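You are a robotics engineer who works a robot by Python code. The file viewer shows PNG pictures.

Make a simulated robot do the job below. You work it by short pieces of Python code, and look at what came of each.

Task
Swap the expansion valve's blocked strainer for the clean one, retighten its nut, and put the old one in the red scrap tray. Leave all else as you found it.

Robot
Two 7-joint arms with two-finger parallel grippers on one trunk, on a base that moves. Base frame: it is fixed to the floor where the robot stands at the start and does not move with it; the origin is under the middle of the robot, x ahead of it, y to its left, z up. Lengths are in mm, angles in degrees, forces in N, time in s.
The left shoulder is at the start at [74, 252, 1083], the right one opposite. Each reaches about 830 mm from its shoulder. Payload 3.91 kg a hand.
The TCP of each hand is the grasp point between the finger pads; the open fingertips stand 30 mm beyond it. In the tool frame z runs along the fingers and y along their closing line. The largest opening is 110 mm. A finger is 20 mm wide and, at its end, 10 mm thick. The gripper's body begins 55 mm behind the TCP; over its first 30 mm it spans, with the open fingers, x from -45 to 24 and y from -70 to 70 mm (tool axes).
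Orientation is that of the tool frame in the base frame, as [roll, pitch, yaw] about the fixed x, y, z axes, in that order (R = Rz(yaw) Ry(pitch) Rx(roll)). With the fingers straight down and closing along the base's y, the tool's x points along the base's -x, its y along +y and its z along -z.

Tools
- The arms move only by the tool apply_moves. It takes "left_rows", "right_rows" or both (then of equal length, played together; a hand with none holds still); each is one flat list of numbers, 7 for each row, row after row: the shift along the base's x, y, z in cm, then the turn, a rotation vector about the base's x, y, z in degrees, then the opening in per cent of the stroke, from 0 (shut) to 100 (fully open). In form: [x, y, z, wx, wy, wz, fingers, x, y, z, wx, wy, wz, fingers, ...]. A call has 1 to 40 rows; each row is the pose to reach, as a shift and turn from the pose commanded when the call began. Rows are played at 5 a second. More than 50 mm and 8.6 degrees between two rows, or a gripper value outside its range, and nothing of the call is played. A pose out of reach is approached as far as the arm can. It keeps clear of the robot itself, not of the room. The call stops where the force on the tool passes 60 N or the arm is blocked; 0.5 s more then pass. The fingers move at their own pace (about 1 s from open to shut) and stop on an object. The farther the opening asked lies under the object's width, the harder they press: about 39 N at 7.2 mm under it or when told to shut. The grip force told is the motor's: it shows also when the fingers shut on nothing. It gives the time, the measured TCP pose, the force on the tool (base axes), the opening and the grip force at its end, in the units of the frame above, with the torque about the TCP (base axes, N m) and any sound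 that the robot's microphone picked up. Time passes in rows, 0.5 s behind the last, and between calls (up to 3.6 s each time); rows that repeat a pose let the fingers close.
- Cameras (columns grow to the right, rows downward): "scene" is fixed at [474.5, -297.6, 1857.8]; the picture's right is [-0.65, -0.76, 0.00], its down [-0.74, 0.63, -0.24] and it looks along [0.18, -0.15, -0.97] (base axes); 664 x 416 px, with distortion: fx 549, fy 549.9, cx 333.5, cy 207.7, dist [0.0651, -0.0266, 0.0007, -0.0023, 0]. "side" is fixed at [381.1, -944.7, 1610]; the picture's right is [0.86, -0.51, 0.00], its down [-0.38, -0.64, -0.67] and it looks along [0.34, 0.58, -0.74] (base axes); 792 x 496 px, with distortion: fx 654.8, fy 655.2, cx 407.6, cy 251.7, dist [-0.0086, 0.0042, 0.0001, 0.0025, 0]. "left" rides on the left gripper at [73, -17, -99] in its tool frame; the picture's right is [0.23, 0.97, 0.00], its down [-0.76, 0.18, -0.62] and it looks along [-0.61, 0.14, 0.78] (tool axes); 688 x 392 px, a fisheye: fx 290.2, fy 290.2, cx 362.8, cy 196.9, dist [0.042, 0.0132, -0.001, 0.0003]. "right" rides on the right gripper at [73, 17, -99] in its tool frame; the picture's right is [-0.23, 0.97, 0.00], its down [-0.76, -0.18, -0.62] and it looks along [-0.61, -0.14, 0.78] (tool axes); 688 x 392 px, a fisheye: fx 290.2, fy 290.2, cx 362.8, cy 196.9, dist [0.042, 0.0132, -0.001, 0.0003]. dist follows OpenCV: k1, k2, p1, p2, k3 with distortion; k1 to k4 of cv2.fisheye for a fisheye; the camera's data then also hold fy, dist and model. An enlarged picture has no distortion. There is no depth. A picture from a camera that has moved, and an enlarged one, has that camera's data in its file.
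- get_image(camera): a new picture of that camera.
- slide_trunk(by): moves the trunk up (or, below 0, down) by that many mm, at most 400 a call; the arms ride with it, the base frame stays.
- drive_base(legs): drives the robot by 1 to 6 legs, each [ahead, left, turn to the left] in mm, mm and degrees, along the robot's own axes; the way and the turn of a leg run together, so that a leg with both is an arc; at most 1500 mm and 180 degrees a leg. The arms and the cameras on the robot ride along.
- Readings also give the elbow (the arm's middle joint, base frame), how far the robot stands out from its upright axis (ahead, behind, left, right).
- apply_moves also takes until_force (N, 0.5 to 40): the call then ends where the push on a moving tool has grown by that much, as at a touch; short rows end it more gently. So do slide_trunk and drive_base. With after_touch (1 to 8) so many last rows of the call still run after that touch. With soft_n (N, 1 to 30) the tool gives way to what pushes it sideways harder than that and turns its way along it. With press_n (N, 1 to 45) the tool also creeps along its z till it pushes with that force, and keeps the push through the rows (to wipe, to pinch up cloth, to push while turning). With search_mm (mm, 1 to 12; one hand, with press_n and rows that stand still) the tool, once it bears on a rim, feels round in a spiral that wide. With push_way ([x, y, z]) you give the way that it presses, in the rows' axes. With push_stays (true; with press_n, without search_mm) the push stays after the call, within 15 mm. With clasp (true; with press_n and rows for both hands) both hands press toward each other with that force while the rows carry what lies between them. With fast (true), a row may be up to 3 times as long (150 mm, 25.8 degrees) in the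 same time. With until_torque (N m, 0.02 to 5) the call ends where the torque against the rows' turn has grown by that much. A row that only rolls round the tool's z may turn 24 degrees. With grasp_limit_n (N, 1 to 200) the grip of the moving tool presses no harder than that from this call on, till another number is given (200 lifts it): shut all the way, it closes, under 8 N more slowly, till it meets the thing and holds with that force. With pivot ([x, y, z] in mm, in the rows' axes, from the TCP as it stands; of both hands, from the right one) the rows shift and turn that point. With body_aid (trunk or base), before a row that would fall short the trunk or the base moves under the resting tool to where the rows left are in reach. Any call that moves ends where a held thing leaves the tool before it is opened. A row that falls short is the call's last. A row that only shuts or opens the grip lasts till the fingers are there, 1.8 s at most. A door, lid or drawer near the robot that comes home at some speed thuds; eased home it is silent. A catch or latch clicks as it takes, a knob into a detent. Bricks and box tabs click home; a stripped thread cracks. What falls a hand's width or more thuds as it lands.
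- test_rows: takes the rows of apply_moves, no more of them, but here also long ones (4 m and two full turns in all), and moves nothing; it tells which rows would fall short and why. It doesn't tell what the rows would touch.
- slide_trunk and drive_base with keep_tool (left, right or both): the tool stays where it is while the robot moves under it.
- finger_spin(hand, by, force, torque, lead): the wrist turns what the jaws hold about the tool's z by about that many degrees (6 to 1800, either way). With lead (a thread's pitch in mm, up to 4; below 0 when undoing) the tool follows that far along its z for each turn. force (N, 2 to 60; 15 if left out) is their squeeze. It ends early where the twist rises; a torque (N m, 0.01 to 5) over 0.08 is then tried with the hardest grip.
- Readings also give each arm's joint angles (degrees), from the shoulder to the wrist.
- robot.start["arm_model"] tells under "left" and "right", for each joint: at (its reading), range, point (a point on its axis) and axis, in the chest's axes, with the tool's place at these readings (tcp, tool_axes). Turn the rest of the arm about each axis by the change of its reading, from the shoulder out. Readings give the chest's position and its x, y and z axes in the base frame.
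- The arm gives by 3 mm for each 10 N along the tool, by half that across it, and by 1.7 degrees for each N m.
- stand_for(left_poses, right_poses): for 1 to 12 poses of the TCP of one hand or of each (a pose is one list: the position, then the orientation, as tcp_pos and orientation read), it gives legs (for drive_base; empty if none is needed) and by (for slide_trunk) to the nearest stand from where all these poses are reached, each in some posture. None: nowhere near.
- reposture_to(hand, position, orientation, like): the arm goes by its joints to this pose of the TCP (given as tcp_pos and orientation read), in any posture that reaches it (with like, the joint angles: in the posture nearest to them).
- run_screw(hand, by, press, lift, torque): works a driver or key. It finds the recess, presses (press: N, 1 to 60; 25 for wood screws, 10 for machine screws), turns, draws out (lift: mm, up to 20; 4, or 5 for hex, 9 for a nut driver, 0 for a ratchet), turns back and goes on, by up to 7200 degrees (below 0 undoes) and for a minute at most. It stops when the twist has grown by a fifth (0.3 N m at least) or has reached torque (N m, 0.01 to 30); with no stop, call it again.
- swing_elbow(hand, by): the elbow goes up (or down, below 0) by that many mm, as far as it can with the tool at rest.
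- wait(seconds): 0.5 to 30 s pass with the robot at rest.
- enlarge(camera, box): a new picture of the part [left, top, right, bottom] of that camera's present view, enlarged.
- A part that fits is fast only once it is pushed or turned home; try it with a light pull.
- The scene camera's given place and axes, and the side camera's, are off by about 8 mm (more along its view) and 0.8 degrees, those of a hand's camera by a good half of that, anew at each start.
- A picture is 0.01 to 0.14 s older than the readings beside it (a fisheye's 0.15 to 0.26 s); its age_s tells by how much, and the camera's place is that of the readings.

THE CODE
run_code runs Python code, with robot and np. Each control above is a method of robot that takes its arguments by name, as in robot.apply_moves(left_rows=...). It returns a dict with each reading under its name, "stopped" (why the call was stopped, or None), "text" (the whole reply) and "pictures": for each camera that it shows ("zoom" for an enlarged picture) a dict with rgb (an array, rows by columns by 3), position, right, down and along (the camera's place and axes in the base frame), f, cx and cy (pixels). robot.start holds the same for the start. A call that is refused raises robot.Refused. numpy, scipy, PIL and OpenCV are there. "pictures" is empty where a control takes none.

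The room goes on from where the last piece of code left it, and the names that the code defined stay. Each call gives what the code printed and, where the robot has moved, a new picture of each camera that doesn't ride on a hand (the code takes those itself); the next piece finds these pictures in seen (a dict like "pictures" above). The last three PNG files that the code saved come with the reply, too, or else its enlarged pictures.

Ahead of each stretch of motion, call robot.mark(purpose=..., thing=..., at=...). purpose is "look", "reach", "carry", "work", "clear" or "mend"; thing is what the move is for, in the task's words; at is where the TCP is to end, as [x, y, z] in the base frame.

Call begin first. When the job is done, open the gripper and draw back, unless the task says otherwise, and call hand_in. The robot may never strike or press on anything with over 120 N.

Request:
begin()

```text
The code runs in /workdir/runs/start0.
clock: 0.0
left_tcp_pos: [431.6, -20.6, 1123.3]
left_orientation: [-180.0, 0.0, -179.9]
left_wrist_force: [0.2, 0.2, 0.0]
left_moment: [0.01, -0.03, 0.01]
left_grip_width: 110.0
left_finger_force: 0.1
left_joint angles: [139.0, 6.6, -71.1, 87.2, -71.9, 110.8, -93.0]
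left_elbow: [390.2, 262.6, 1194.7]
right_tcp_pos: [362.8, -318.6, 1127.0]
right_orientation: [-180.0, 0.0, 179.9]
right_wrist_force: [-0.2, 1.1, 0.6]
right_moment: [0.02, -0.02, 0.01]
right_grip_width: 109.8
right_finger_force: 0.1
right_joint angles: [25.3, 127.1, 32.5, 119.1, 133.8, -90.4, 42.2]
right_elbow: [119.3, -508.3, 1294.4]
trunk travel left (down, up): [-346.0, 168.0]
robot x, y, heading: [1.0, 1.5, -0.2]
stands out: [483.0, 307.0, 329.0, 589.0]
chest position: [56.9, -0.7, 1092.5]
chest axes: [[0.8574, 0.0, -0.5146], [0.0, 1.0, 0.0], [0.5146, 0.0, 0.8574]]
at 0 s; pictures: scene, side
```

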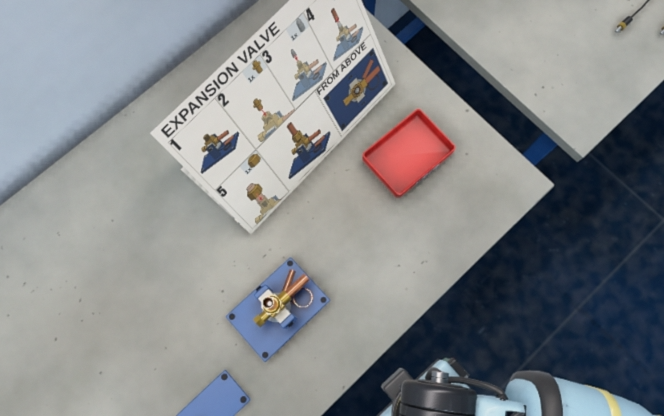

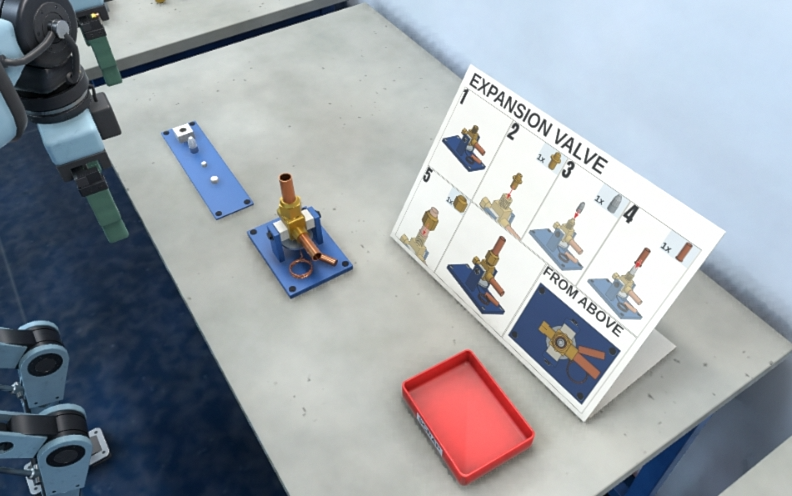

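```python
from PIL import Image
import cv2
def zoom(cam, box, name):
    r = robot.enlarge(camera=cam, box=box)
    p = r['pictures']['zoom']
    Image.fromarray(p['rgb']).save(name)
    return p
p1=zoom('side',[380,50,730,430],'a.png')
p2=zoom('side',[230,160,370,300],'b.png')
p3=zoom('side',[150,110,270,230],'c.png')
print({k:v for k,v in p2.items() if k!='rgb'}, p2['rgb'].shape)
print(robot.start.keys())
print(robot.start['arm_model'])
```

```text
{'position': array([ 381.1, -944.7, 1610. ]), 'right': array([ 0.8588, -0.5122,  0.    ]), 'down': array([-0.3792, -0.6357, -0.6724]), 'along': array([ 0.3444,  0.5775, -0.7402]), 'f': 2326.7, 'cx': 779.2, 'cy': 326.3, 'age_s': 0.047} (498, 792, 3)
dict_keys(['stopped', 'text', 'clock', 'left_tcp_pos', 'left_orientation', 'left_wrist_force', 'left_moment', 'left_grip_width', 'left_finger_force', 'left_joint angles', 'left_elbow', 'right_tcp_pos', 'right_orientation', 'right_wrist_force', 'right_moment', 'right_grip_width', 'right_finger_force', 'right_joint angles', 'right_elbow', 'trunk travel left (down, up)', 'robot x, y, heading', 'stands out', 'chest position', 'chest axes', 'pictures', 'arm_model'])
{'left': {'at': [139.02, 6.63, -71.13, 87.17, -71.91, 110.85, -93.0], 'range': [[-66.0, 170.0], [-23.0, 147.0], [-147.0, 147.0], [2.0, 144.0], [-164.0, 164.0], [-115.0, 115.0], [-172.0, 172.0]], 'point': [[20.0, 182.0, 0.0], [20.0, 252.0, 0.0], [85.0, 263.5, 74.9], [231.6, 262.2, 258.4], [237.6, 175.3, 313.0], [208.3, -19.6, 382.2], [236.6, -19.6, 335.1]], 'axis': [[0.0, -1.0, 0.0], [-0.755, 0.0, 0.6558], [-0.6514, -0.1154, -0.7499], [0.7388, -0.3213, -0.5924], [0.1402, 0.9331, -0.3313], [0.856, 0.0539, 0.5142], [-0.5149, 0.0003, 0.8572]], 'slides': [False, False, False, False, False, False, False], 'tcp': [306.2, -19.6, 219.3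], 'tool_axes': [[-0.8572, -0.0017, -0.5149], [-0.0013, 1.0, -0.0011], [0.5149, -0.0003, -0.8572]]}, 'right': {'at': [25.31, 127.15, 32.49, 119.05, 133.77, -90.44, 42.16], 'range': [[-66.0, 170.0], [-23.0, 147.0], [-147.0, 147.0], [2.0, 144.0], [-164.0, 164.0], [-115.0, 115.0], [-172.0, 172.0]], 'point': [[20.0, -182.0, 0.0], [20.0, -252.0, 0.0], [-5.8, -331.6, 54.5], [-48.5, -507.5, 204.1], [15.3, -457.8, 267.5], [147.3, -317.7, 348.7], [175.6, -317.7, 301.5]], 'axis': [[0.0, -1.0, 0.0], [-0.904, 0.0, -0.4275], [-0.2582, -0.7971, 0.5459], [-0.773, 0.5094, 0.3782], [0.632, 0.6706, 0.3885], [0.575, -0.7418, 0.3451], [0.5148, 0.0001, -0.8573]], 'slides': [False, False, False, False, False, False, False], 'tcp': [245.1, -317.7, 185.8], 'tool_axes': [[-0.8573, 0.0008, -0.5148], [0.0006, 1.0, 0.0005], [0.5148, 0.0001, -0.8573]]}}
at 0 s; pictures: a.png, b.png, c.png
```

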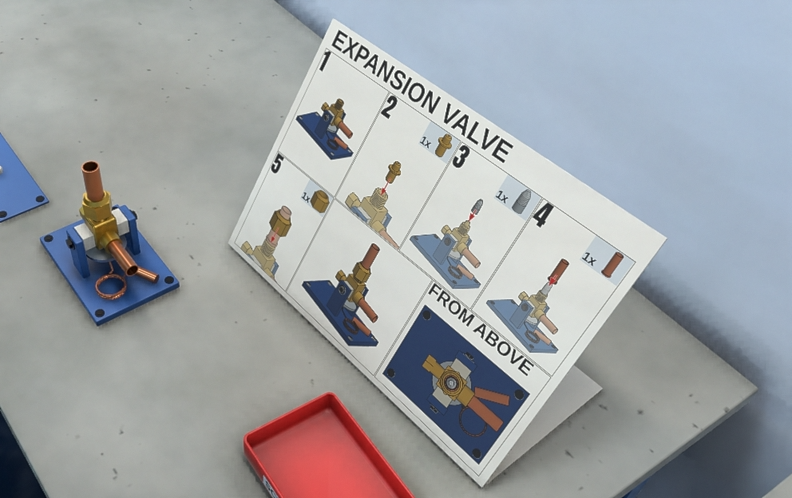

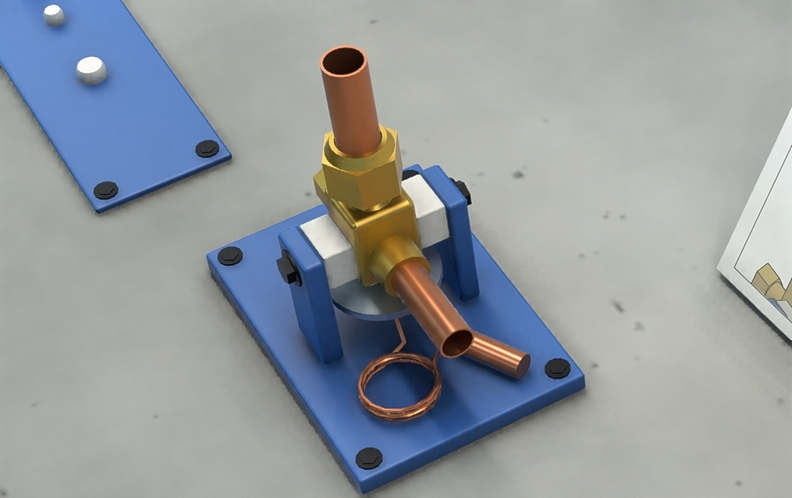

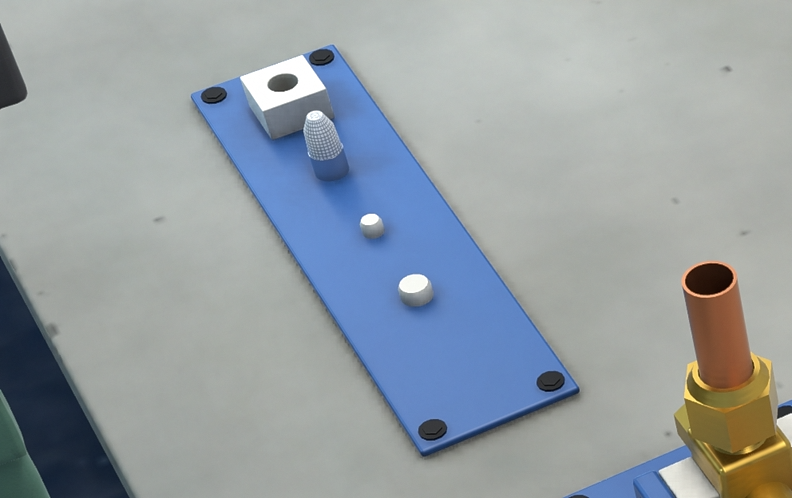

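```python
p1=zoom('side',[490,120,690,260],'a.png')
p2=zoom('scene',[220,0,400,140],'b.png')
p3=zoom('scene',[160,100,340,240],'c.png')
```

```text
at 0 s; pictures: a.png, b.png, c.png
```

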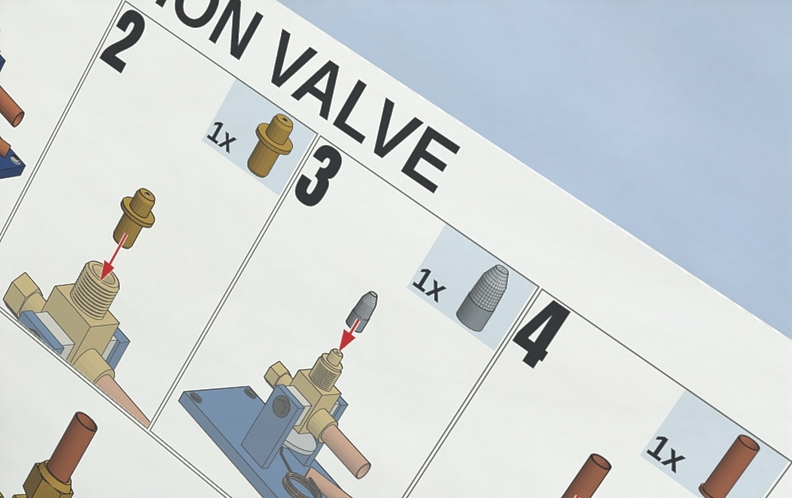

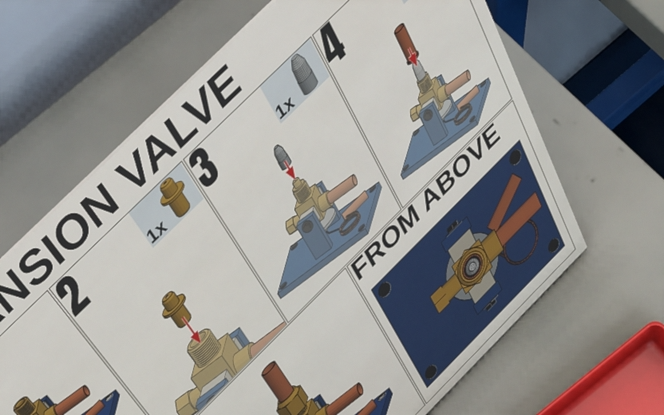

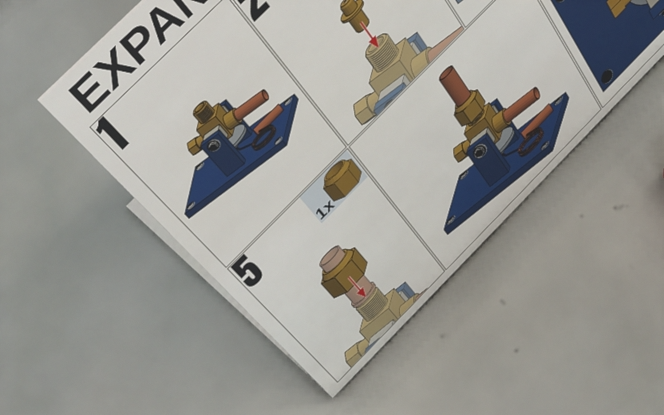

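```python
p1=zoom('side',[470,135,600,235],'a.png')
p2=zoom('side',[520,180,650,280],'b.png')
p3=zoom('side',[390,180,520,280],'c.png')
```

```text
at 0 s; pictures: a.png, b.png, c.png
```

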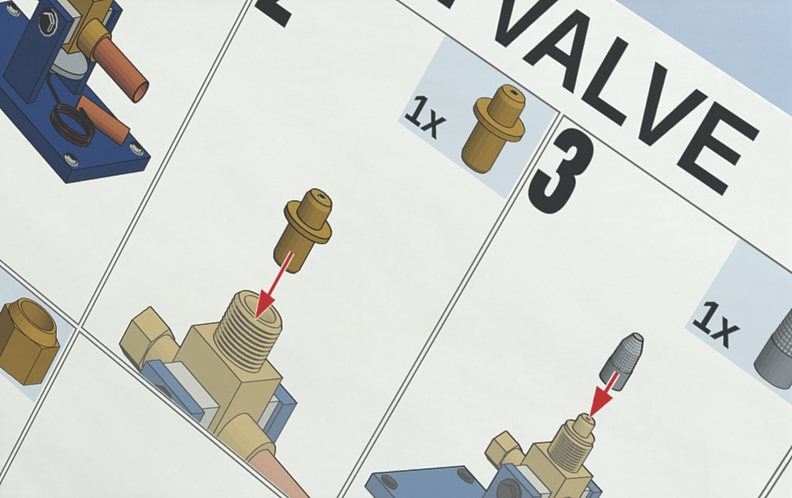

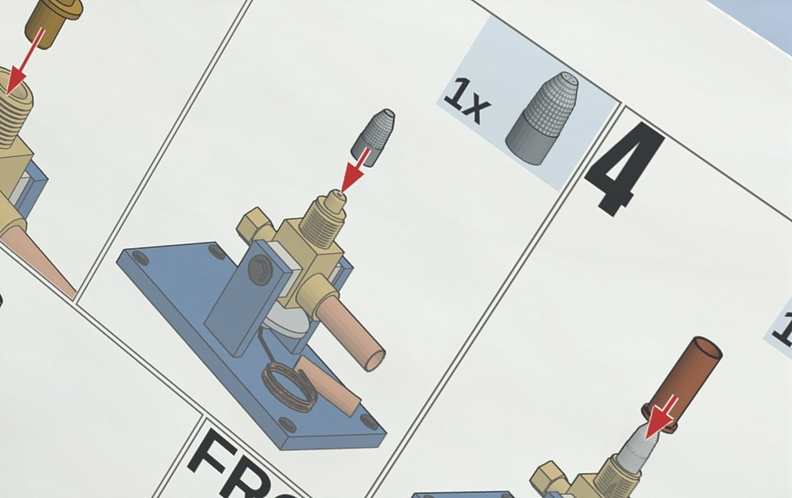

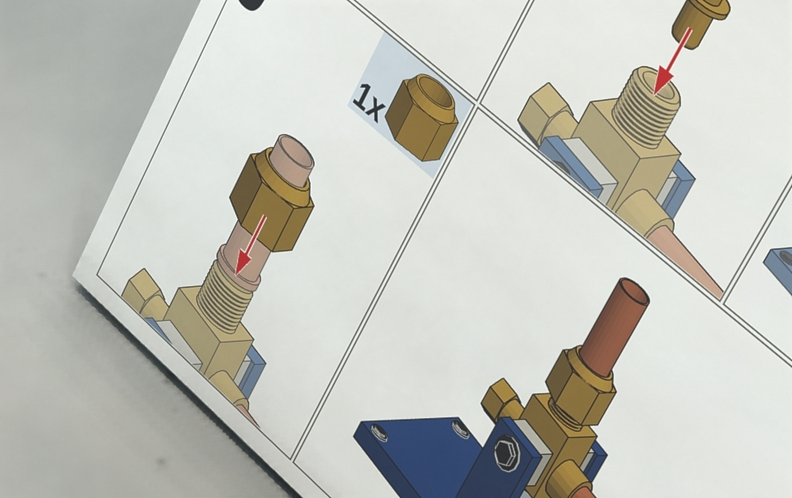

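```python
def img(cam,name):
    r=robot.get_image(camera=cam); p=r['pictures'][cam]
    Image.fromarray(p['rgb']).save(name); return p
L0=img('left','a.png'); R0=img('right','b.png')
p3=zoom('scene',[222,270,332,350],'c.png')
print({k:v for k,v in L0.items() if k!='rgb'})
print({k:v for k,v in R0.items() if k!='rgb'})
print({k:v for k,v in robot.start['pictures']['scene'].items() if k!='rgb'})
```

```text
{'position': array([ 359. ,  -37.7, 1221.6]), 'right': array([-2.267e-01,  9.740e-01,  5.000e-04]), 'down': array([0.7613, 0.177 , 0.6238]), 'along': array([ 0.6075,  0.1419, -0.7816]), 'f': 290.2, 'cx': 362.8, 'cy': 196.9, 'fy': 290.2, 'dist': array([ 0.042 ,  0.0132, -0.001 ,  0.0003]), 'model': 'fisheye', 'age_s': 0.213}
{'position': array([ 289.2, -300.5, 1225.1]), 'right': array([0.2274, 0.9738, 0.001 ]), 'down': array([ 0.762 , -0.1786,  0.6225]), 'along': array([ 0.6063, -0.1408, -0.7827]), 'f': 290.2, 'cx': 362.8, 'cy': 196.9, 'fy': 290.2, 'dist': array([ 0.042 ,  0.0132, -0.001 ,  0.0003]), 'model': 'fisheye', 'age_s': 0.225}
{'position': array([ 474.5, -297.6, 1857.8]), 'right': array([-0.6516, -0.7586,  0.    ]), 'down': array([-0.737 ,  0.633 , -0.2368]), 'along': array([ 0.1797, -0.1543, -0.9715]), 'f': 549.0, 'cx': 333.5, 'cy': 207.7, 'fy': 549.9, 'dist': array([ 0.0651, -0.0266,  0.0007, -0.0023,  0.    ]), 'model': 'radial', 'age_s': 0.022}
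at 0 s; pictures: a.png, b.png, c.png
```

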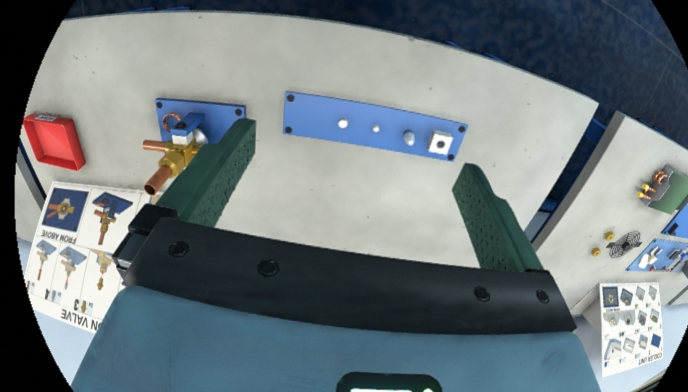

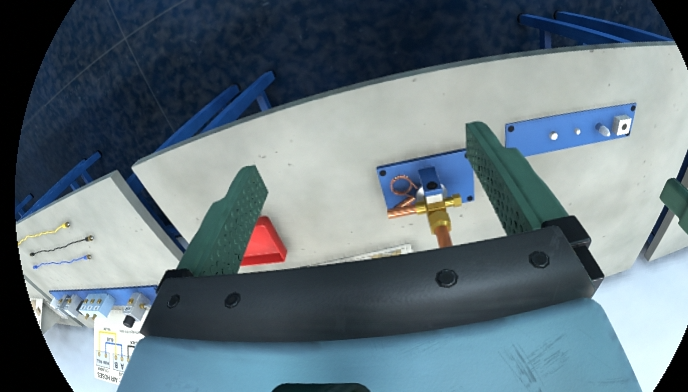

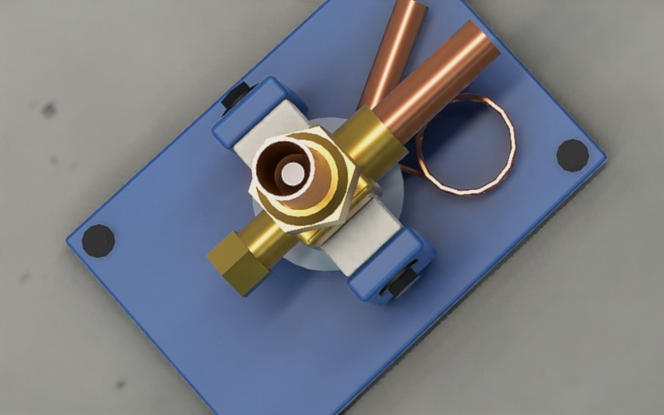

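```python
def meta(p): return {k:v for k,v in p.items() if k!='rgb'}
zL1=zoom('left',[135,90,255,200],'a.png')
zL2=zoom('left',[275,80,475,175],'b.png')
zR1=zoom('right',[365,140,490,255],'c.png')
for p in (zL1,zL2,zR1): print(meta(p),p['rgb'].shape)
```

```text
{'position': array([ 359. ,  -37.7, 1221.6]), 'right': array([-2.267e-01,  9.740e-01,  5.000e-04]), 'down': array([0.7613, 0.177 , 0.6238]), 'along': array([ 0.6075,  0.1419, -0.7816]), 'f': 1114.3, 'cx': 1119.0, 'cy': 599.3, 'age_s': 0.213} (688, 688, 3)
{'position': array([ 359. ,  -37.7, 1221.6]), 'right': array([-2.267e-01,  9.740e-01,  5.000e-04]), 'down': array([0.7613, 0.177 , 0.6238]), 'along': array([ 0.6075,  0.1419, -0.7816]), 'f': 915.0, 'cx': 298.7, 'cy': 580.9, 'age_s': 0.213} (688, 688, 3)
{'position': array([ 289.2, -300.5, 1225.1]), 'right': array([0.2274, 0.9738, 0.001 ]), 'down': array([ 0.762 , -0.1786,  0.6225]), 'along': array([ 0.6063, -0.1408, -0.7827]), 'f': 1487.9, 'cx': -11.5, 'cy': 340.2, 'age_s': 0.225} (688, 688, 3)
at 0 s; pictures: a.png, b.png, c.png
```

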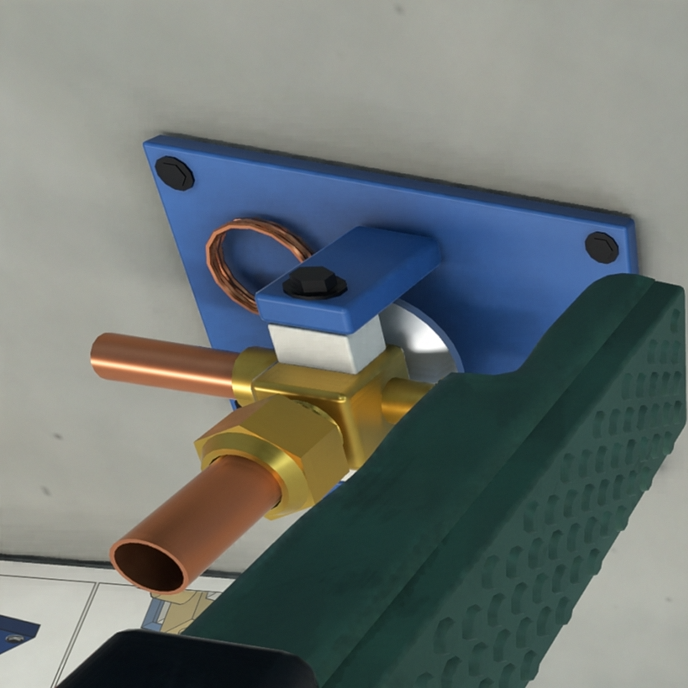

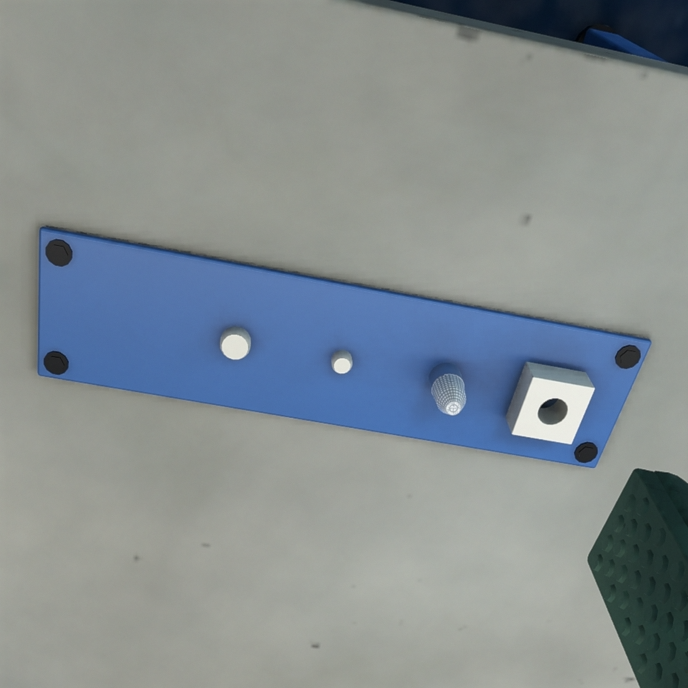

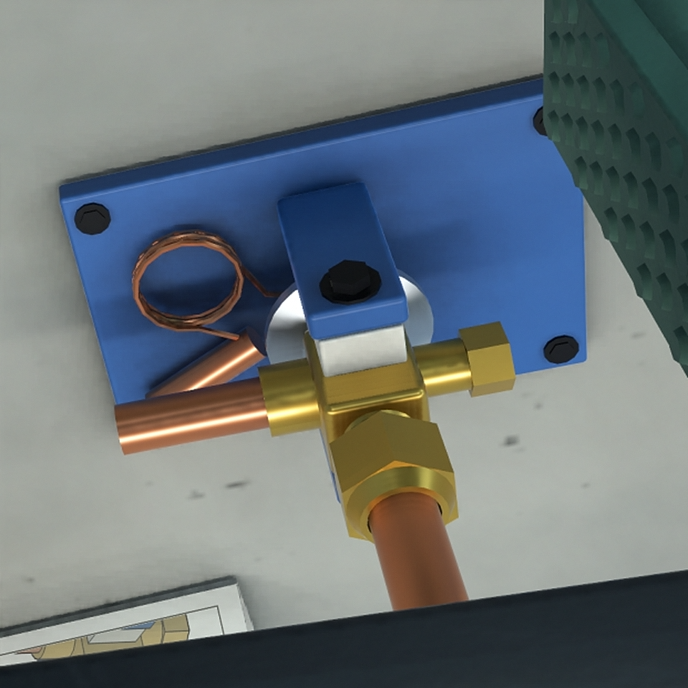

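```python
zS1=zoom('side',[230,160,370,300],'s1.png')
zS2=zoom('side',[150,110,270,230],'s2.png')
zC1=zoom('scene',[170,250,340,416],'a.png')
zR2=zoom('right',[500,95,640,160],'b.png')
zC2=zoom('scene',[350,100,470,205],'c.png')
from scipy import ndimage as ndi
def blob(p,uv,r=26,thr=None):
    im=p['rgb'].astype(float)
    u,v=int(uv[0]),int(uv[1])
    u0,v0=max(u-r,0),max(v-r,0)
    sub=im[v0:v+r,u0:u+r]
    m=(sub[...,2]-sub[...,0]<25)&(sub.mean(2)<75)
    m=ndi.binary_opening(m,iterations=2)
    lab,n=ndi.label(m); l=lab[v-v0,u-u0]
    if l==0: return None
    ys,xs=np.nonzero(ndi.binary_fill_holes(lab==l))
    return (round(xs.mean()+u0,2),round(ys.mean()+v0,2),len(xs))
for nm,p,pts in [('S1',zS1,[(369,458),(230,256),(557,368)]),('S2',zS2,[(432,429),(214,95),(321,57),(550,381)]),('L1',zL1,[(174,173),(601,247)]),('L2',zL2,[(59,253),(628,356),(586,452),(56,362)]),('R1',zR1,[(92,218),(560,349)])]:
    print(nm,[blob(p,q) for q in pts])
```

```text
S1 [(np.float64(368.73), np.float64(458.08), 406), (np.float64(229.68), np.float64(255.81), 321), (np.float64(557.15), np.float64(368.17), 359)]
S2 [(np.float64(432.13), np.float64(429.27), 406), (np.float64(213.31), np.float64(94.75), 264), (np.float64(321.16), np.float64(56.67), 251), (np.float64(550.29), np.float64(380.84), 380)]
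L1 [(np.float64(174.26), np.float64(172.91), 854), (np.float64(601.42), np.float64(247.2), 732)]
L2 [(np.float64(58.36), np.float64(252.31), 509), (np.float64(627.38), np.float64(356.34), 397), (np.float64(585.59), np.float64(451.93), 305), (np.float64(55.58), np.float64(362.42), 385)]
R1 [(np.float64(92.05), np.float64(218.49), 799), (np.float64(560.55), np.float64(349.07), 664)]
at 0 s; pictures: a.png, b.png, c.png
```

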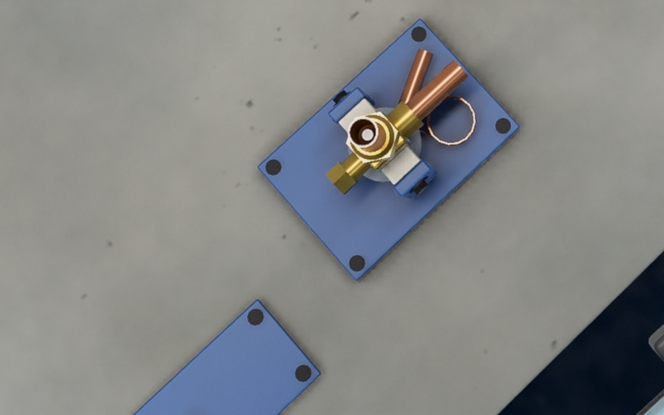

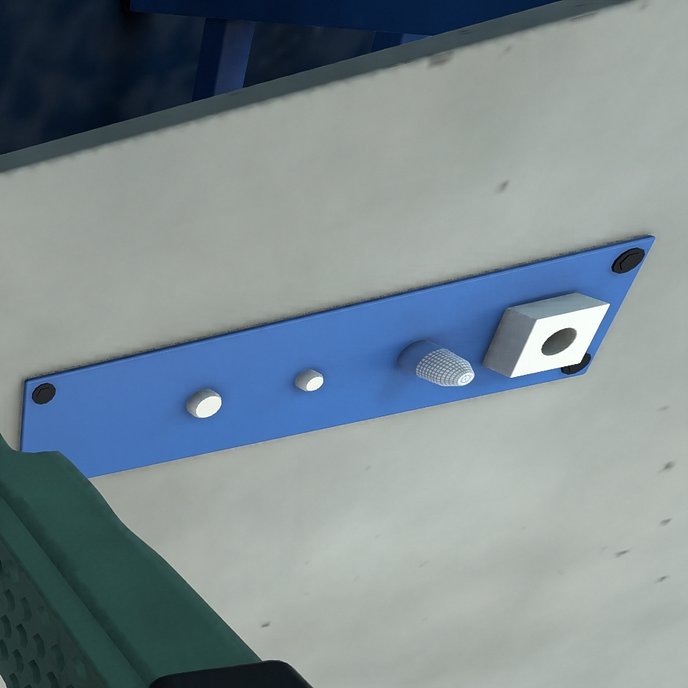

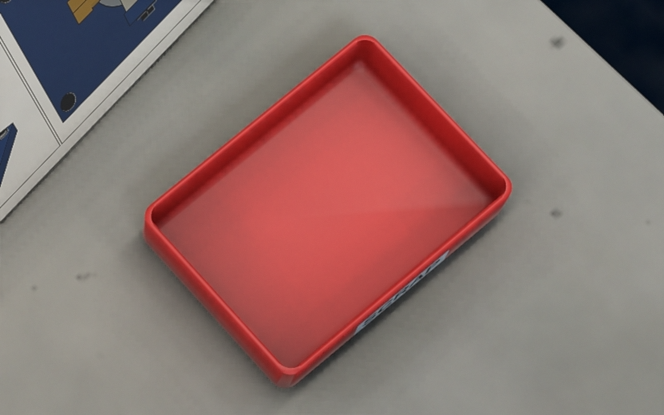

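```python
from scipy.optimize import least_squares
from scipy.spatial.transform import Rotation as Rot
def Rrpy(o): return Rot.from_euler('xyz',o,degrees=True).as_matrix()
st=robot.start
def tagpose(p,cam,rd):
    p['cam']=cam
    if cam in('left','right'):
        p['tcp']=np.array(rd[cam+'_tcp_pos'],float); p['Rt']=Rrpy(rd[cam+'_orientation'])
    return p
for p in (zS1,zS2): tagpose(p,'side',st)
for p in (zC1,zC2): tagpose(p,'scene',st)
for p in (zL1,zL2): tagpose(p,'left',st)
for p in (zR1,zR2): tagpose(p,'right',st)
def B(p,uv,r=26):
    b=blob(p,uv,r); 
    return (b[0],b[1]) if b else uv
obs=[]
def add(p,name,uv,s=1.0): obs.append((p,name,np.array(uv,float),s))
add(zS1,'V1',B(zS1,(369,458)));add(zS1,'V2',B(zS1,(230,256)));add(zS1,'V4',B(zS1,(557,368)))
add(zS1,'P1',B(zS1,(105,190)));add(zS1,'P4',B(zS1,(206,149)))
add(zS2,'P1',B(zS2,(432,429)));add(zS2,'P2',B(zS2,(214,95)));add(zS2,'P3',B(zS2,(321,57)));add(zS2,'P4',B(zS2,(550,381)))
add(zL1,'V1',B(zL1,(174,173)));add(zL1,'V2',B(zL1,(601,247)))
add(zL2,'P1',B(zL2,(59,253)));add(zL2,'P2',B(zL2,(628,356)));add(zL2,'P3',B(zL2,(586,452)));add(zL2,'P4',B(zL2,(56,362)))
add(zR1,'V1',B(zR1,(92,218)));add(zR1,'V3',B(zR1,(560,349)))
add(zR2,'P1',B(zR2,(43,393)));add(zR2,'P2',B(zR2,(628,261)))
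for n,uv in [('V1',(503,126)),('V2',(357,263)),('V3',(273,167)),('V4',(419,34)),('P1',(303,373)),('P4',(255,317))]:
    print(n,blob(zC1,uv,14)); add(zC1,n,B(zC1,uv,14))
add(zS1,'tube',(344,61));add(zL1,'tube',(149,566));add(zC1,'tube',(363.5,132.5)); add(zS2,'tube',(709,278.5))
add(zS2,'pegB',(415,283.5));add(zL2,'pegB',(235,346.5));add(zR2,'pegB',(208.5,406.5))
add(zS2,'pegS',(371,219.5));add(zL2,'pegS',(342,365));add(zR2,'pegS',(314,383))
add(zS2,'str',(314.5,116));add(zL2,'str',(453,408));add(zR2,'str',(466,378))
add(zS2,'hole',(282.5,82));add(zL2,'hole',(552.5,411));add(zR2,'hole',(559,341.5))
cams=['scene','side','left','right']
def campose(p,c):
    # c: 6 params (translation mm, rotvec deg) in camera axes
    R=np.array([p['right'],p['down'],p['along']]).T
    U,_,Vt=np.linalg.svd(R); R=U@Vt
    return np.array(p['position'])+R@c[:3], R@Rot.from_rotvec(np.radians(c[3:6])).as_matrix()
def proj(p,X,c):
    o,R=campose(p,c); q=(np.asarray(X)-o)@R
    return np.stack([p['f']*q[...,0]/q[...,2]+p['cx'],p['f']*q[...,1]/q[...,2]+p['cy']],-1)
def ray(p,uv,c):
    o,R=campose(p,c); d=R@np.array([(uv[0]-p['cx'])/p['f'],(uv[1]-p['cy'])/p['f'],1]); return o,d/np.linalg.norm(d)
def tri(rs):
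    A=sum(np.eye(3)-np.outer(d,d) for o,d in rs); b=sum((np.eye(3)-np.outer(d,d))@o for o,d in rs); return np.linalg.solve(A,b)
CAL={c:np.zeros(6) for c in cams}
def BA(extra=None,verbose=True):
    names=sorted({o[1] for o in obs})
    X0=[tri([ray(p,uv,CAL[p['cam']]) for p,n,uv,s in obs if n==nm]) for nm in names]
    x0=np.concatenate([np.concatenate([CAL[c] for c in cams]),np.ravel(X0)])
    def un(x): return {c:x[6*i:6*i+6] for i,c in enumerate(cams)},{n:x[24+3*i:27+3*i] for i,n in enumerate(names)}
    def f(x):
        C,X=un(x); r=[]
        for p,n,uv,s in obs: r+=list((proj(p,X[n],C[p['cam']])-uv)/s)
        for c in cams:
            k=1 if c in('scene','side') else .55
            r+=list(C[c]/(k*np.array([5,5,8,.5,.5,.5])))
        for g in (['V1','V2','V3','V4'],['P1','P2','P3','P4']):
            z=np.array([X[n][2] for n in g]); r+=list((z-z.mean())/0.1)
        if extra: r+=list(extra(C,X))
        return np.array(r)
    s=least_squares(f,x0)
    C,X=un(s.x); cov=np.linalg.inv(s.jac.T@s.jac); Cs,Xs=un(np.sqrt(np.diag(cov)))
    if verbose:
        print('rms',np.sqrt(np.mean(s.fun[:2*len(obs)]**2)),'max',np.abs(s.fun[:2*len(obs)]).max())
        for c in cams: print(c,C[c].round(2),Cs[c].round(2))
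        for n in names: print(n,X[n].round(1),Xs[n].round(1))
    return C,X
np.set_printoptions(suppress=True,linewidth=160)
CAL,X=BA()
```

```text
V1 (np.float64(502.62), np.float64(125.38), 160)
V2 (np.float64(356.77), np.float64(262.82), 177)
V3 (np.float64(272.82), np.float64(166.79), 167)
V4 (np.float64(418.41), np.float64(33.69), 157)
P1 (np.float64(302.86), np.float64(372.82), 179)
P4 (np.float64(255.12), np.float64(316.6), 186)
rms 0.21434376784738518 max 0.6512528091027434
scene [-2.31 -0.63  3.01  0.04 -0.35  0.25] [3.56 3.69 4.78 0.23 0.23 0.23]
side [-0.28  4.7   2.24 -0.28  0.27  0.04] [3.7  3.14 5.75 0.15 0.2  0.21]
left [ 0.14  1.44 -2.73  0.06 -0.16  0.22] [2.3  2.08 2.9  0.21 0.2  0.16]
right [-0.02 -0.62 -0.34  0.03  0.13 -0.48] [2.03 2.17 2.87 0.22 0.2  0.15]
P1 [ 513.3 -108.7  826.6] [2.8 2.4 4. ]
P2 [503.3 152.4 826.6] [3.  3.7 4. ]
P3 [555.2 154.7 826.6] [3.2 3.7 4. ]
P4 [ 565.2 -106.6  826.6] [3.  2.4 4. ]
V1 [ 551.7 -327.   832.6] [2.9 2.3 4. ]
V2 [ 546.2 -185.3  832.6] [2.9 2.2 4. ]
V3 [ 638.2 -181.9  832.6] [3.3 2.3 4. ]
V4 [ 643.5 -323.3  832.6] [3.3 2.3 4. ]
hole [530.4 122.8 842.7] [3.1 3.5 4.1]
pegB [536.7 -26.5 832. ] [2.9 2.7 4. ]
pegS [534.7  23.3 832. ] [3.  2.9 4. ]
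str [532.3  73.  856.6] [3.  3.2 3.9]
tube [ 594.2 -254.3  981.8] [2.8 2.1 3.2]
at 0 s; pictures: none, as the robot has not moved
```

```python
zR3=tagpose(zoom('right',[410,190,470,250],'a.png'),'right',st)
zR4=tagpose(zoom('right',[545,110,620,150],'b.png'),'right',st)
zS3=tagpose(zoom('side',[165,125,230,190],'c.png'),'side',st)
for p in (zR3,zR4,zS3): print(p['f'],p['cx'],p['cy'])
```

```text
2566.5 -365.4 128.3
1454.1 -1040.2 769.7
5000.5 2006.5 970.3
at 0 s; pictures: a.png, b.png, c.png
```

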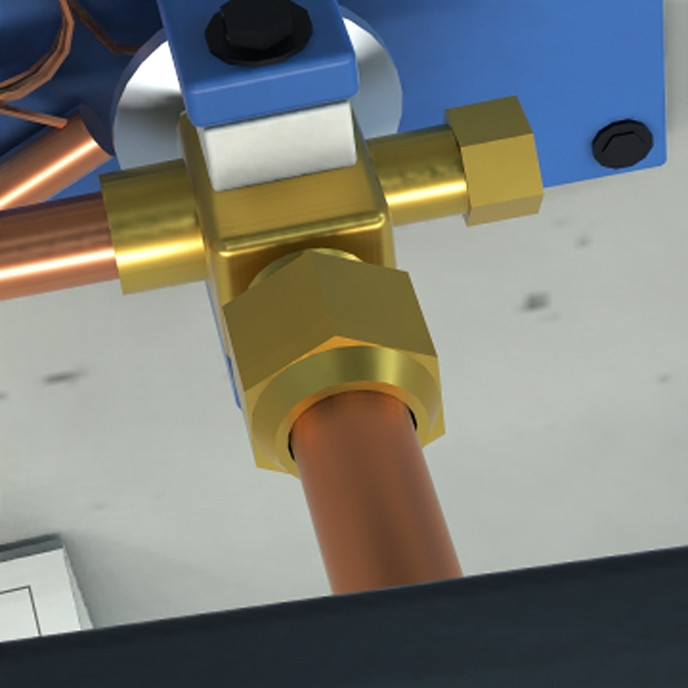

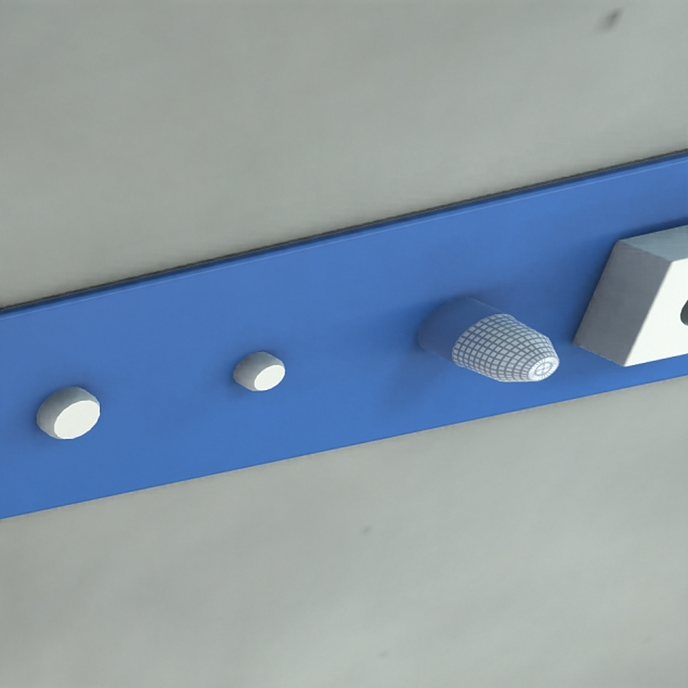

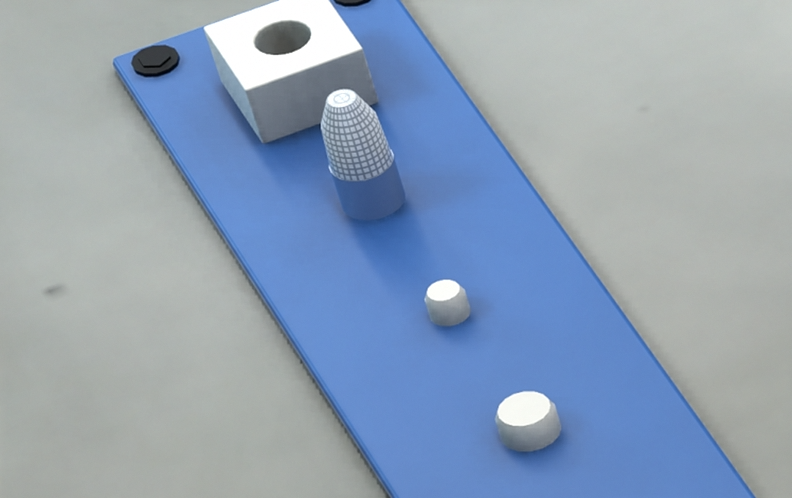

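```python
def atz(p,uv,z):
    o,d=ray(p,uv,CAL[p['cam']]); return o+d*(z-o[2])/d[2]
def axdist(p,uv,xy):
    o,d=ray(p,uv,CAL[p['cam']]); t=np.dot(np.array(xy)-o[:2],d[:2])/np.dot(d[:2],d[:2]); q=o+t*d
    return round(float(np.cross(np.r_[d[:2]/np.linalg.norm(d[:2]),0],np.r_[q[:2]-xy,0])[2]),2),round(float(q[2]),1)
A=X['tube'][:2]
print('tube edges',axdist(zR3,(310,510),A),axdist(zR3,(440,500),A), axdist(zS1,(321,61),A),axdist(zS1,(367.5,61),A))
# hex fit
hexobs=[(zR3,(335,336),0,1),(zR3,(244,388),1,1),(zR3,(438,357),-1,1),(zR3,(445,433),-2,1),(zR3,(257,466),2,1),(zR3,(309,251),0,0),(zR3,(222,305),1,0),(zR3,(408,271),-1,0),
        (zS1,(360,175),1,1),(zS1,(323,166),0,1),(zS1,(364,209),1,0),(zS1,(397,130),3,1)]
def f(x):
    r=[]
    for p,uv,k,top in hexobs:
        a=np.radians(x[3]+60*k); P=[x[0]+x[2]*np.cos(a),x[1]+x[2]*np.sin(a),x[4+top]]
        r+=list(proj(p,P,CAL[p['cam']])-uv)
    return r
s=least_squares(f,[594,-254,17,180,915,935]); print(s.x.round(2),np.round(s.fun,1))
S=X['str'][:2]
print('str',[axdist(zS3,uv,S) for uv in [(329,168),(394,157),(341,203),(406,196),(327,99),(356,96),(321,130),(376,116)]])
print('pegS',[axdist(zS3,uv,X['pegS'][:2]) for uv in [(424,300),(466,294),(429,315),(471,309)]])
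print('pegB',[axdist(zS3,uv,X['pegB'][:2]) for uv in [(496,420),(557,408),(500,435),(562,424)]])
print('body top',tri([ray(zR3,(222,252),CAL['right']),ray(zS1,(356,226),CAL['side'])]))
print('nut top',axdist(zR3,(289,445),A),axdist(zR3,(416,420),A))
zS4=tagpose(zoom('side',[395,340,545,490],'a.png'),'side',st)
zS5=tagpose(zoom('side',[255,165,335,245],'b.png'),'side',st)
zS6=tagpose(zoom('side',[580,235,660,315],'c.png'),'side',st)
```

```text
tube edges (-9.5, 952.4) (9.38, 956.7) (8.71, 983.7) (-9.41, 979.9)
[ 594.89 -254.37   17.28  182.12  913.74  933.61] [ 0.5 -1.2  0.6  3.3 -0.4 -0.7 -0.1 -0.6 -0.4 -0.4  0.3 -0.9  0.3  1.1 -0.2  0.4 -2.   1.6  0.  -2.7  0.3  1.7  1.   2.1]
str [(7.56, 837.8), (-7.68, 836.5), (7.33, 826.9), (-7.75, 824.4), (3.27, 857.3), (-3.32, 856.2), (6.71, 849.0), (-6.41, 849.3)]
pegS [(5.23, 830.8), (-4.39, 829.6), (5.12, 826.2), (-4.52, 825.0)]
pegB [(7.2, 830.9), (-6.69, 830.1), (7.29, 826.3), (-6.79, 825.1)]
body top [ 582.63888791 -267.91973153  905.33226945]
nut top (-9.96, 938.4) (9.73, 939.9)
at 0 s; pictures: a.png, b.png, c.png
```

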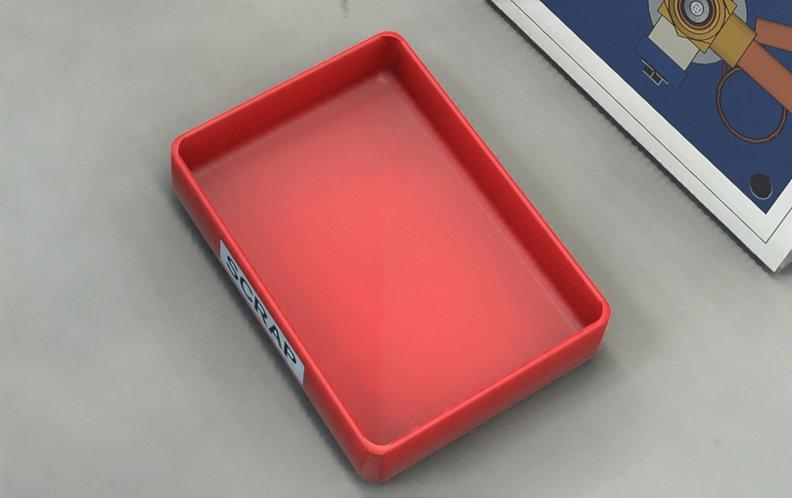

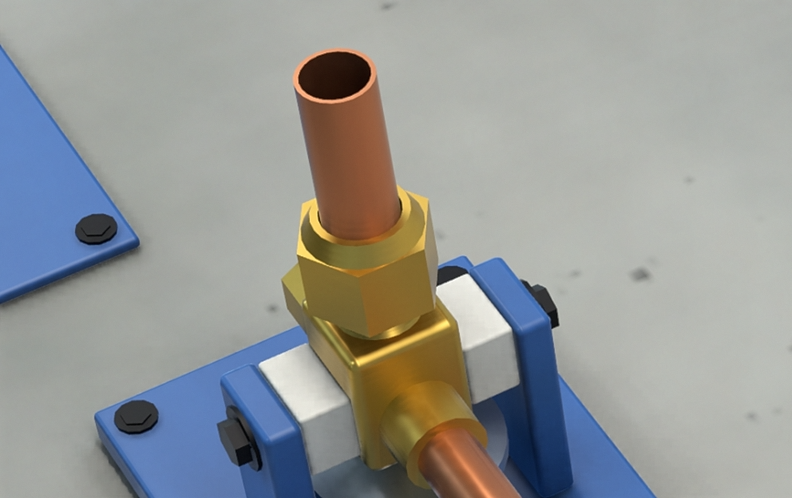

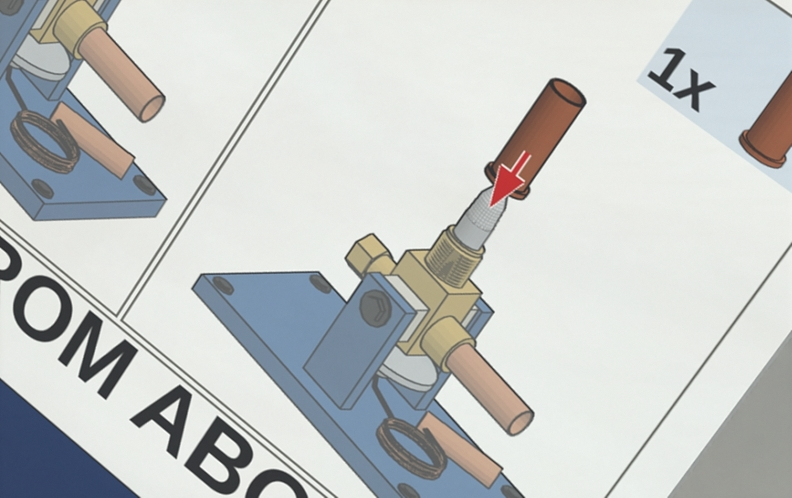

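```python
cs=[tri([ray(zS4,a,CAL['side']),ray(zC2,b,CAL['scene'])]) for a,b in [((176,143),(289,372)),((391,34),(149,213)),((607,315),(366,38)),((376,451),(509,187))]]
print(np.round(cs,1),np.mean(cs,0))
TR=np.mean(cs,0)
# card corners
ps,pc=tagpose(st['pictures']['side'],'side',st),tagpose(st['pictures']['scene'],'scene',st)
for a,b in [((471,65),(151,132)),((390,236),(251,233)),((584,421),(396,83))]:
    print('card',tri([ray(ps,a,CAL['side']),ray(pc,b,CAL['scene'])]).round())
print('edge',atz(ps,(200,325),821).round(),atz(ps,(110,155),821).round())
def rel(hand,pos,yaw,op,rd=st):
    d=(np.array(pos)-rd[hand+'_tcp_pos'])/10
    rv=Rot.from_matrix(Rrpy([180,0,yaw])@Rrpy(rd[hand+'_orientation']).T).as_rotvec(degrees=True)
    return [*d,*rv,op]
print(robot.test_rows(left_rows=rel('left',[594,-254,1040],182,50)+rel('left',[594,-254,946],182,50))['text'])
rows=[]
for P in [[594,-254,1040],[594,-254,946],[594,-254,1040],[539,-76,1000],[539,-76,857],[537,-26,900],[532,73,900],[532,73,858],[594,-254,1040],[TR[0],TR[1],1000],[TR[0],TR[1],860]]:
    rows+=rel('right',P,182,50)
print(robot.test_rows(right_rows=rows)['text'])
print(robot.stand_for(left_poses=[[594,-254,946,180,0,182],[594,-254,1030,180,0,182]],right_poses=[[594,-254,1030,180,0,182],[532,73,858,180,0,182],[TR[0],TR[1],860,180,0,182]])['text'])
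```

```text
[[ 606.4 -562.6  852.4]
 [ 708.8 -564.8  853.3]
 [ 707.8 -707.5  850.9]
 [ 604.6 -706.5  851.3]] [ 656.90748325 -635.37021272  851.96256711]
card [ 888. -285. 1087.]
card [ 736. -304.  828.]
card [ 784. -720.  833.]
edge [ 411. -311.  821.] [396. 147. 821.]
left hand would fall short: row 1, 2 (row 1: the arm would meet the robot's body; short by 185.0 mm and 1.0 degrees; no clear posture reaches the last pose from here; it does with the base 141.0 mm ahead and -141.0 to the left; with body_aid the robot looks for a place from which the rows are in reach)
right hand would fall short: row 4, 5, 6, 7, 8, 9, 10, 11 (row 4: joint 2 at its end (1 is at the shoulder); short by 133.0 mm and 0.0 degrees; no clear posture reaches the last pose from here; it does with the base 71.0 mm ahead and -71.0 to the left and the trunk moved by -150.0; with body_aid the robot looks for a place from which the rows are in reach)
legs: [[225.0, -75.0, 0.0]]
by: 100.0
at 0 s; pictures: scene, side
```

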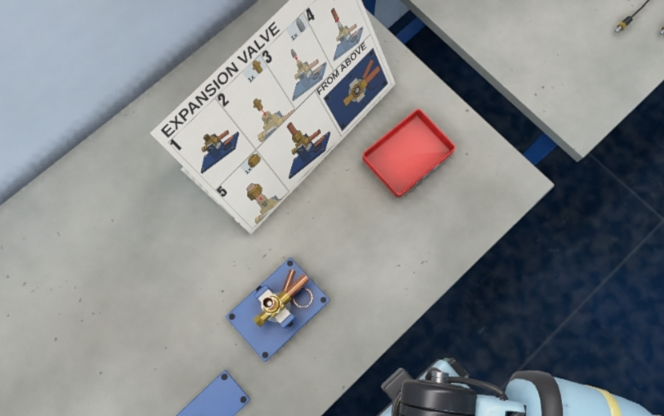

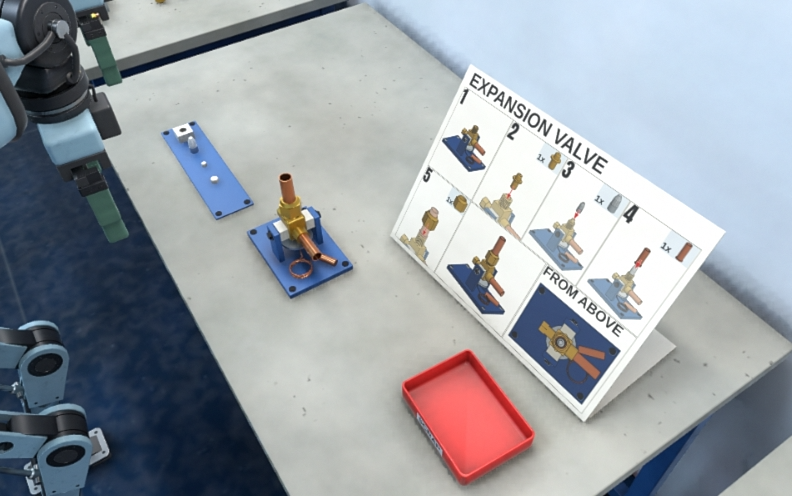

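```python
AM=st['arm_model']
def chest(rd): return np.array(rd['chest position'],float),np.array(rd['chest axes'],float).T
def fk(hand,q,ch):
    m=AM[hand]; R=np.eye(3); t=np.zeros(3); pts=[]
    for i in range(7):
        p=np.array(m['point'][i]); a=np.array(m['axis'][i]); a=a/np.linalg.norm(a)
        pts.append(R@p+t)
        Ri=Rot.from_rotvec(a*np.radians(q[i]-m['at'][i])).as_matrix()
        t=R@(p-Ri@p)+t; R=R@Ri
    tcp=R@np.array(m['tcp'])+t; Rt=R@np.array(m['tool_axes'])
    c,C=ch
    return C@tcp+c, C@R@TA[hand], np.array([C@p+c for p in pts])
TA={}
for h in ('left','right'):
    c,C=chest(st); T=np.array(AM[h]['tool_axes']); Rt=Rrpy(st[h+'_orientation'])
    print(np.abs(C@T-Rt).max(),np.abs(C@T.T-Rt).max())
    TA[h]=T if np.abs(C@T-Rt).max()<np.abs(C@T.T-Rt).max() else T.T
    print(fk(h,st[h+'_joint angles'],chest(st)))
pts=[[594,-254,1040],[594,-254,946],[594,-254,1040],[539,-76,1000],[539,-76,857],[537,-26,900],[532,73,900],[532,73,858],[594,-254,1040],[TR[0]-20,TR[1]+30,1000],[TR[0]-20,TR[1]+30,860]]
rows=[];lrows=[]
for P in pts:
    rows+=rel('right',P,182,50); lrows+=rel('left',[400,330,1123],180,100)
print(robot.test_rows(right_rows=rows,left_rows=lrows)['text'])
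print(robot.stand_for(right_poses=[[*P,180,0,182] for P in pts])['text'])
for P in pts: print(P,robot.stand_for(right_poses=[[*P,180,0,182]])['text'].replace('\n',' '))
```

```text
0.88259038 0.0003601400000001309
(array([ 431.97923458,  -20.69766349, 1122.90318704]), array([[-0.99993219, -0.00049457,  0.00012244],
       [-0.00051397,  1.00000046, -0.00134081],
       [-0.00012226, -0.00131445, -0.99993002]]), array([[  74.048     ,  181.3       , 1082.208     ],
       [  74.048     ,  251.3       , 1082.208     ],
       [ 168.33898771,  262.74807229, 1112.94720961],
       [ 388.485672  ,  261.33022786, 1194.77663098],
       [ 421.63481257,  174.39993457, 1238.51302003],
       [ 431.91322474,  -20.49979261, 1312.95290506],
       [ 431.92694261,  -20.55699417, 1258.00621003]]))
0.8825561 0.0009735883658983227
(array([ 362.50196298, -318.185433  , 1125.42350105]), array([[-0.99996508,  0.00081747, -0.00009067],
       [ 0.00084557,  0.99999892,  0.00142693],
       [ 0.0000918 ,  0.0014466 , -0.99996411]]), array([[  74.048     , -182.7       , 1082.208     ],
       [  74.048     , -252.7       , 1082.208     ],
       [  79.97638501, -332.35258991, 1142.1428    ],
       [ 120.35815683, -508.38380238, 1292.22719835],
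       [ 207.66396988, -458.63725561, 1313.7363826 ],
       [ 362.53616838, -318.4375318 , 1315.42167243],
       [ 362.49421238, -318.36452901, 1260.3892713 ]]))
right hand would fall short: row 4, 5, 6, 7, 8, 9, 10, 11 (row 4: joint 2 at its end (1 is at the shoulder); short by 133.0 mm and 0.0 degrees; no clear posture reaches the last pose from here; it does with the base 100.0 mm ahead and 0.0 to the left; it does with the tool turned by [1.0, -30.0, 0.0] degrees about the base axes; with body_aid the robot looks for a place from which the rows are in reach)
legs: [[225.0, 0.0, 0.0]]
by: 0.0
[594, -254, 1040] legs: [[75.0, 0.0, 0.0]] by: 0.0
[594, -254, 946] legs: [[75.0, 0.0, 0.0]] by: 0.0
[594, -254, 1040] legs: [[75.0, 0.0, 0.0]] by: 0.0
[539, -76, 1000] legs: [] by: 0.0
[539, -76, 857] legs: [] by: 0.0
[537, -26, 900] legs: [] by: 0.0
[532, 73, 900] legs: [[0.0, 0.0, 15.0]] by: 0.0
[532, 73, 858] legs: [[75.0, 0.0, 0.0]] by: 0.0
[594, -254, 1040] legs: [[75.0, 0.0, 0.0]] by: 0.0
[np.float64(636.9074832479068), np.float64(-605.3702127204739), 1000] legs: [[150.0, -75.0, 0.0]] by: 0.0
[np.float64(636.9074832479068), np.float64(-605.3702127204739), 860] legs: [[150.0, -75.0, 0.0]] by: 0.0
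at 0 s; pictures: scene, side
```

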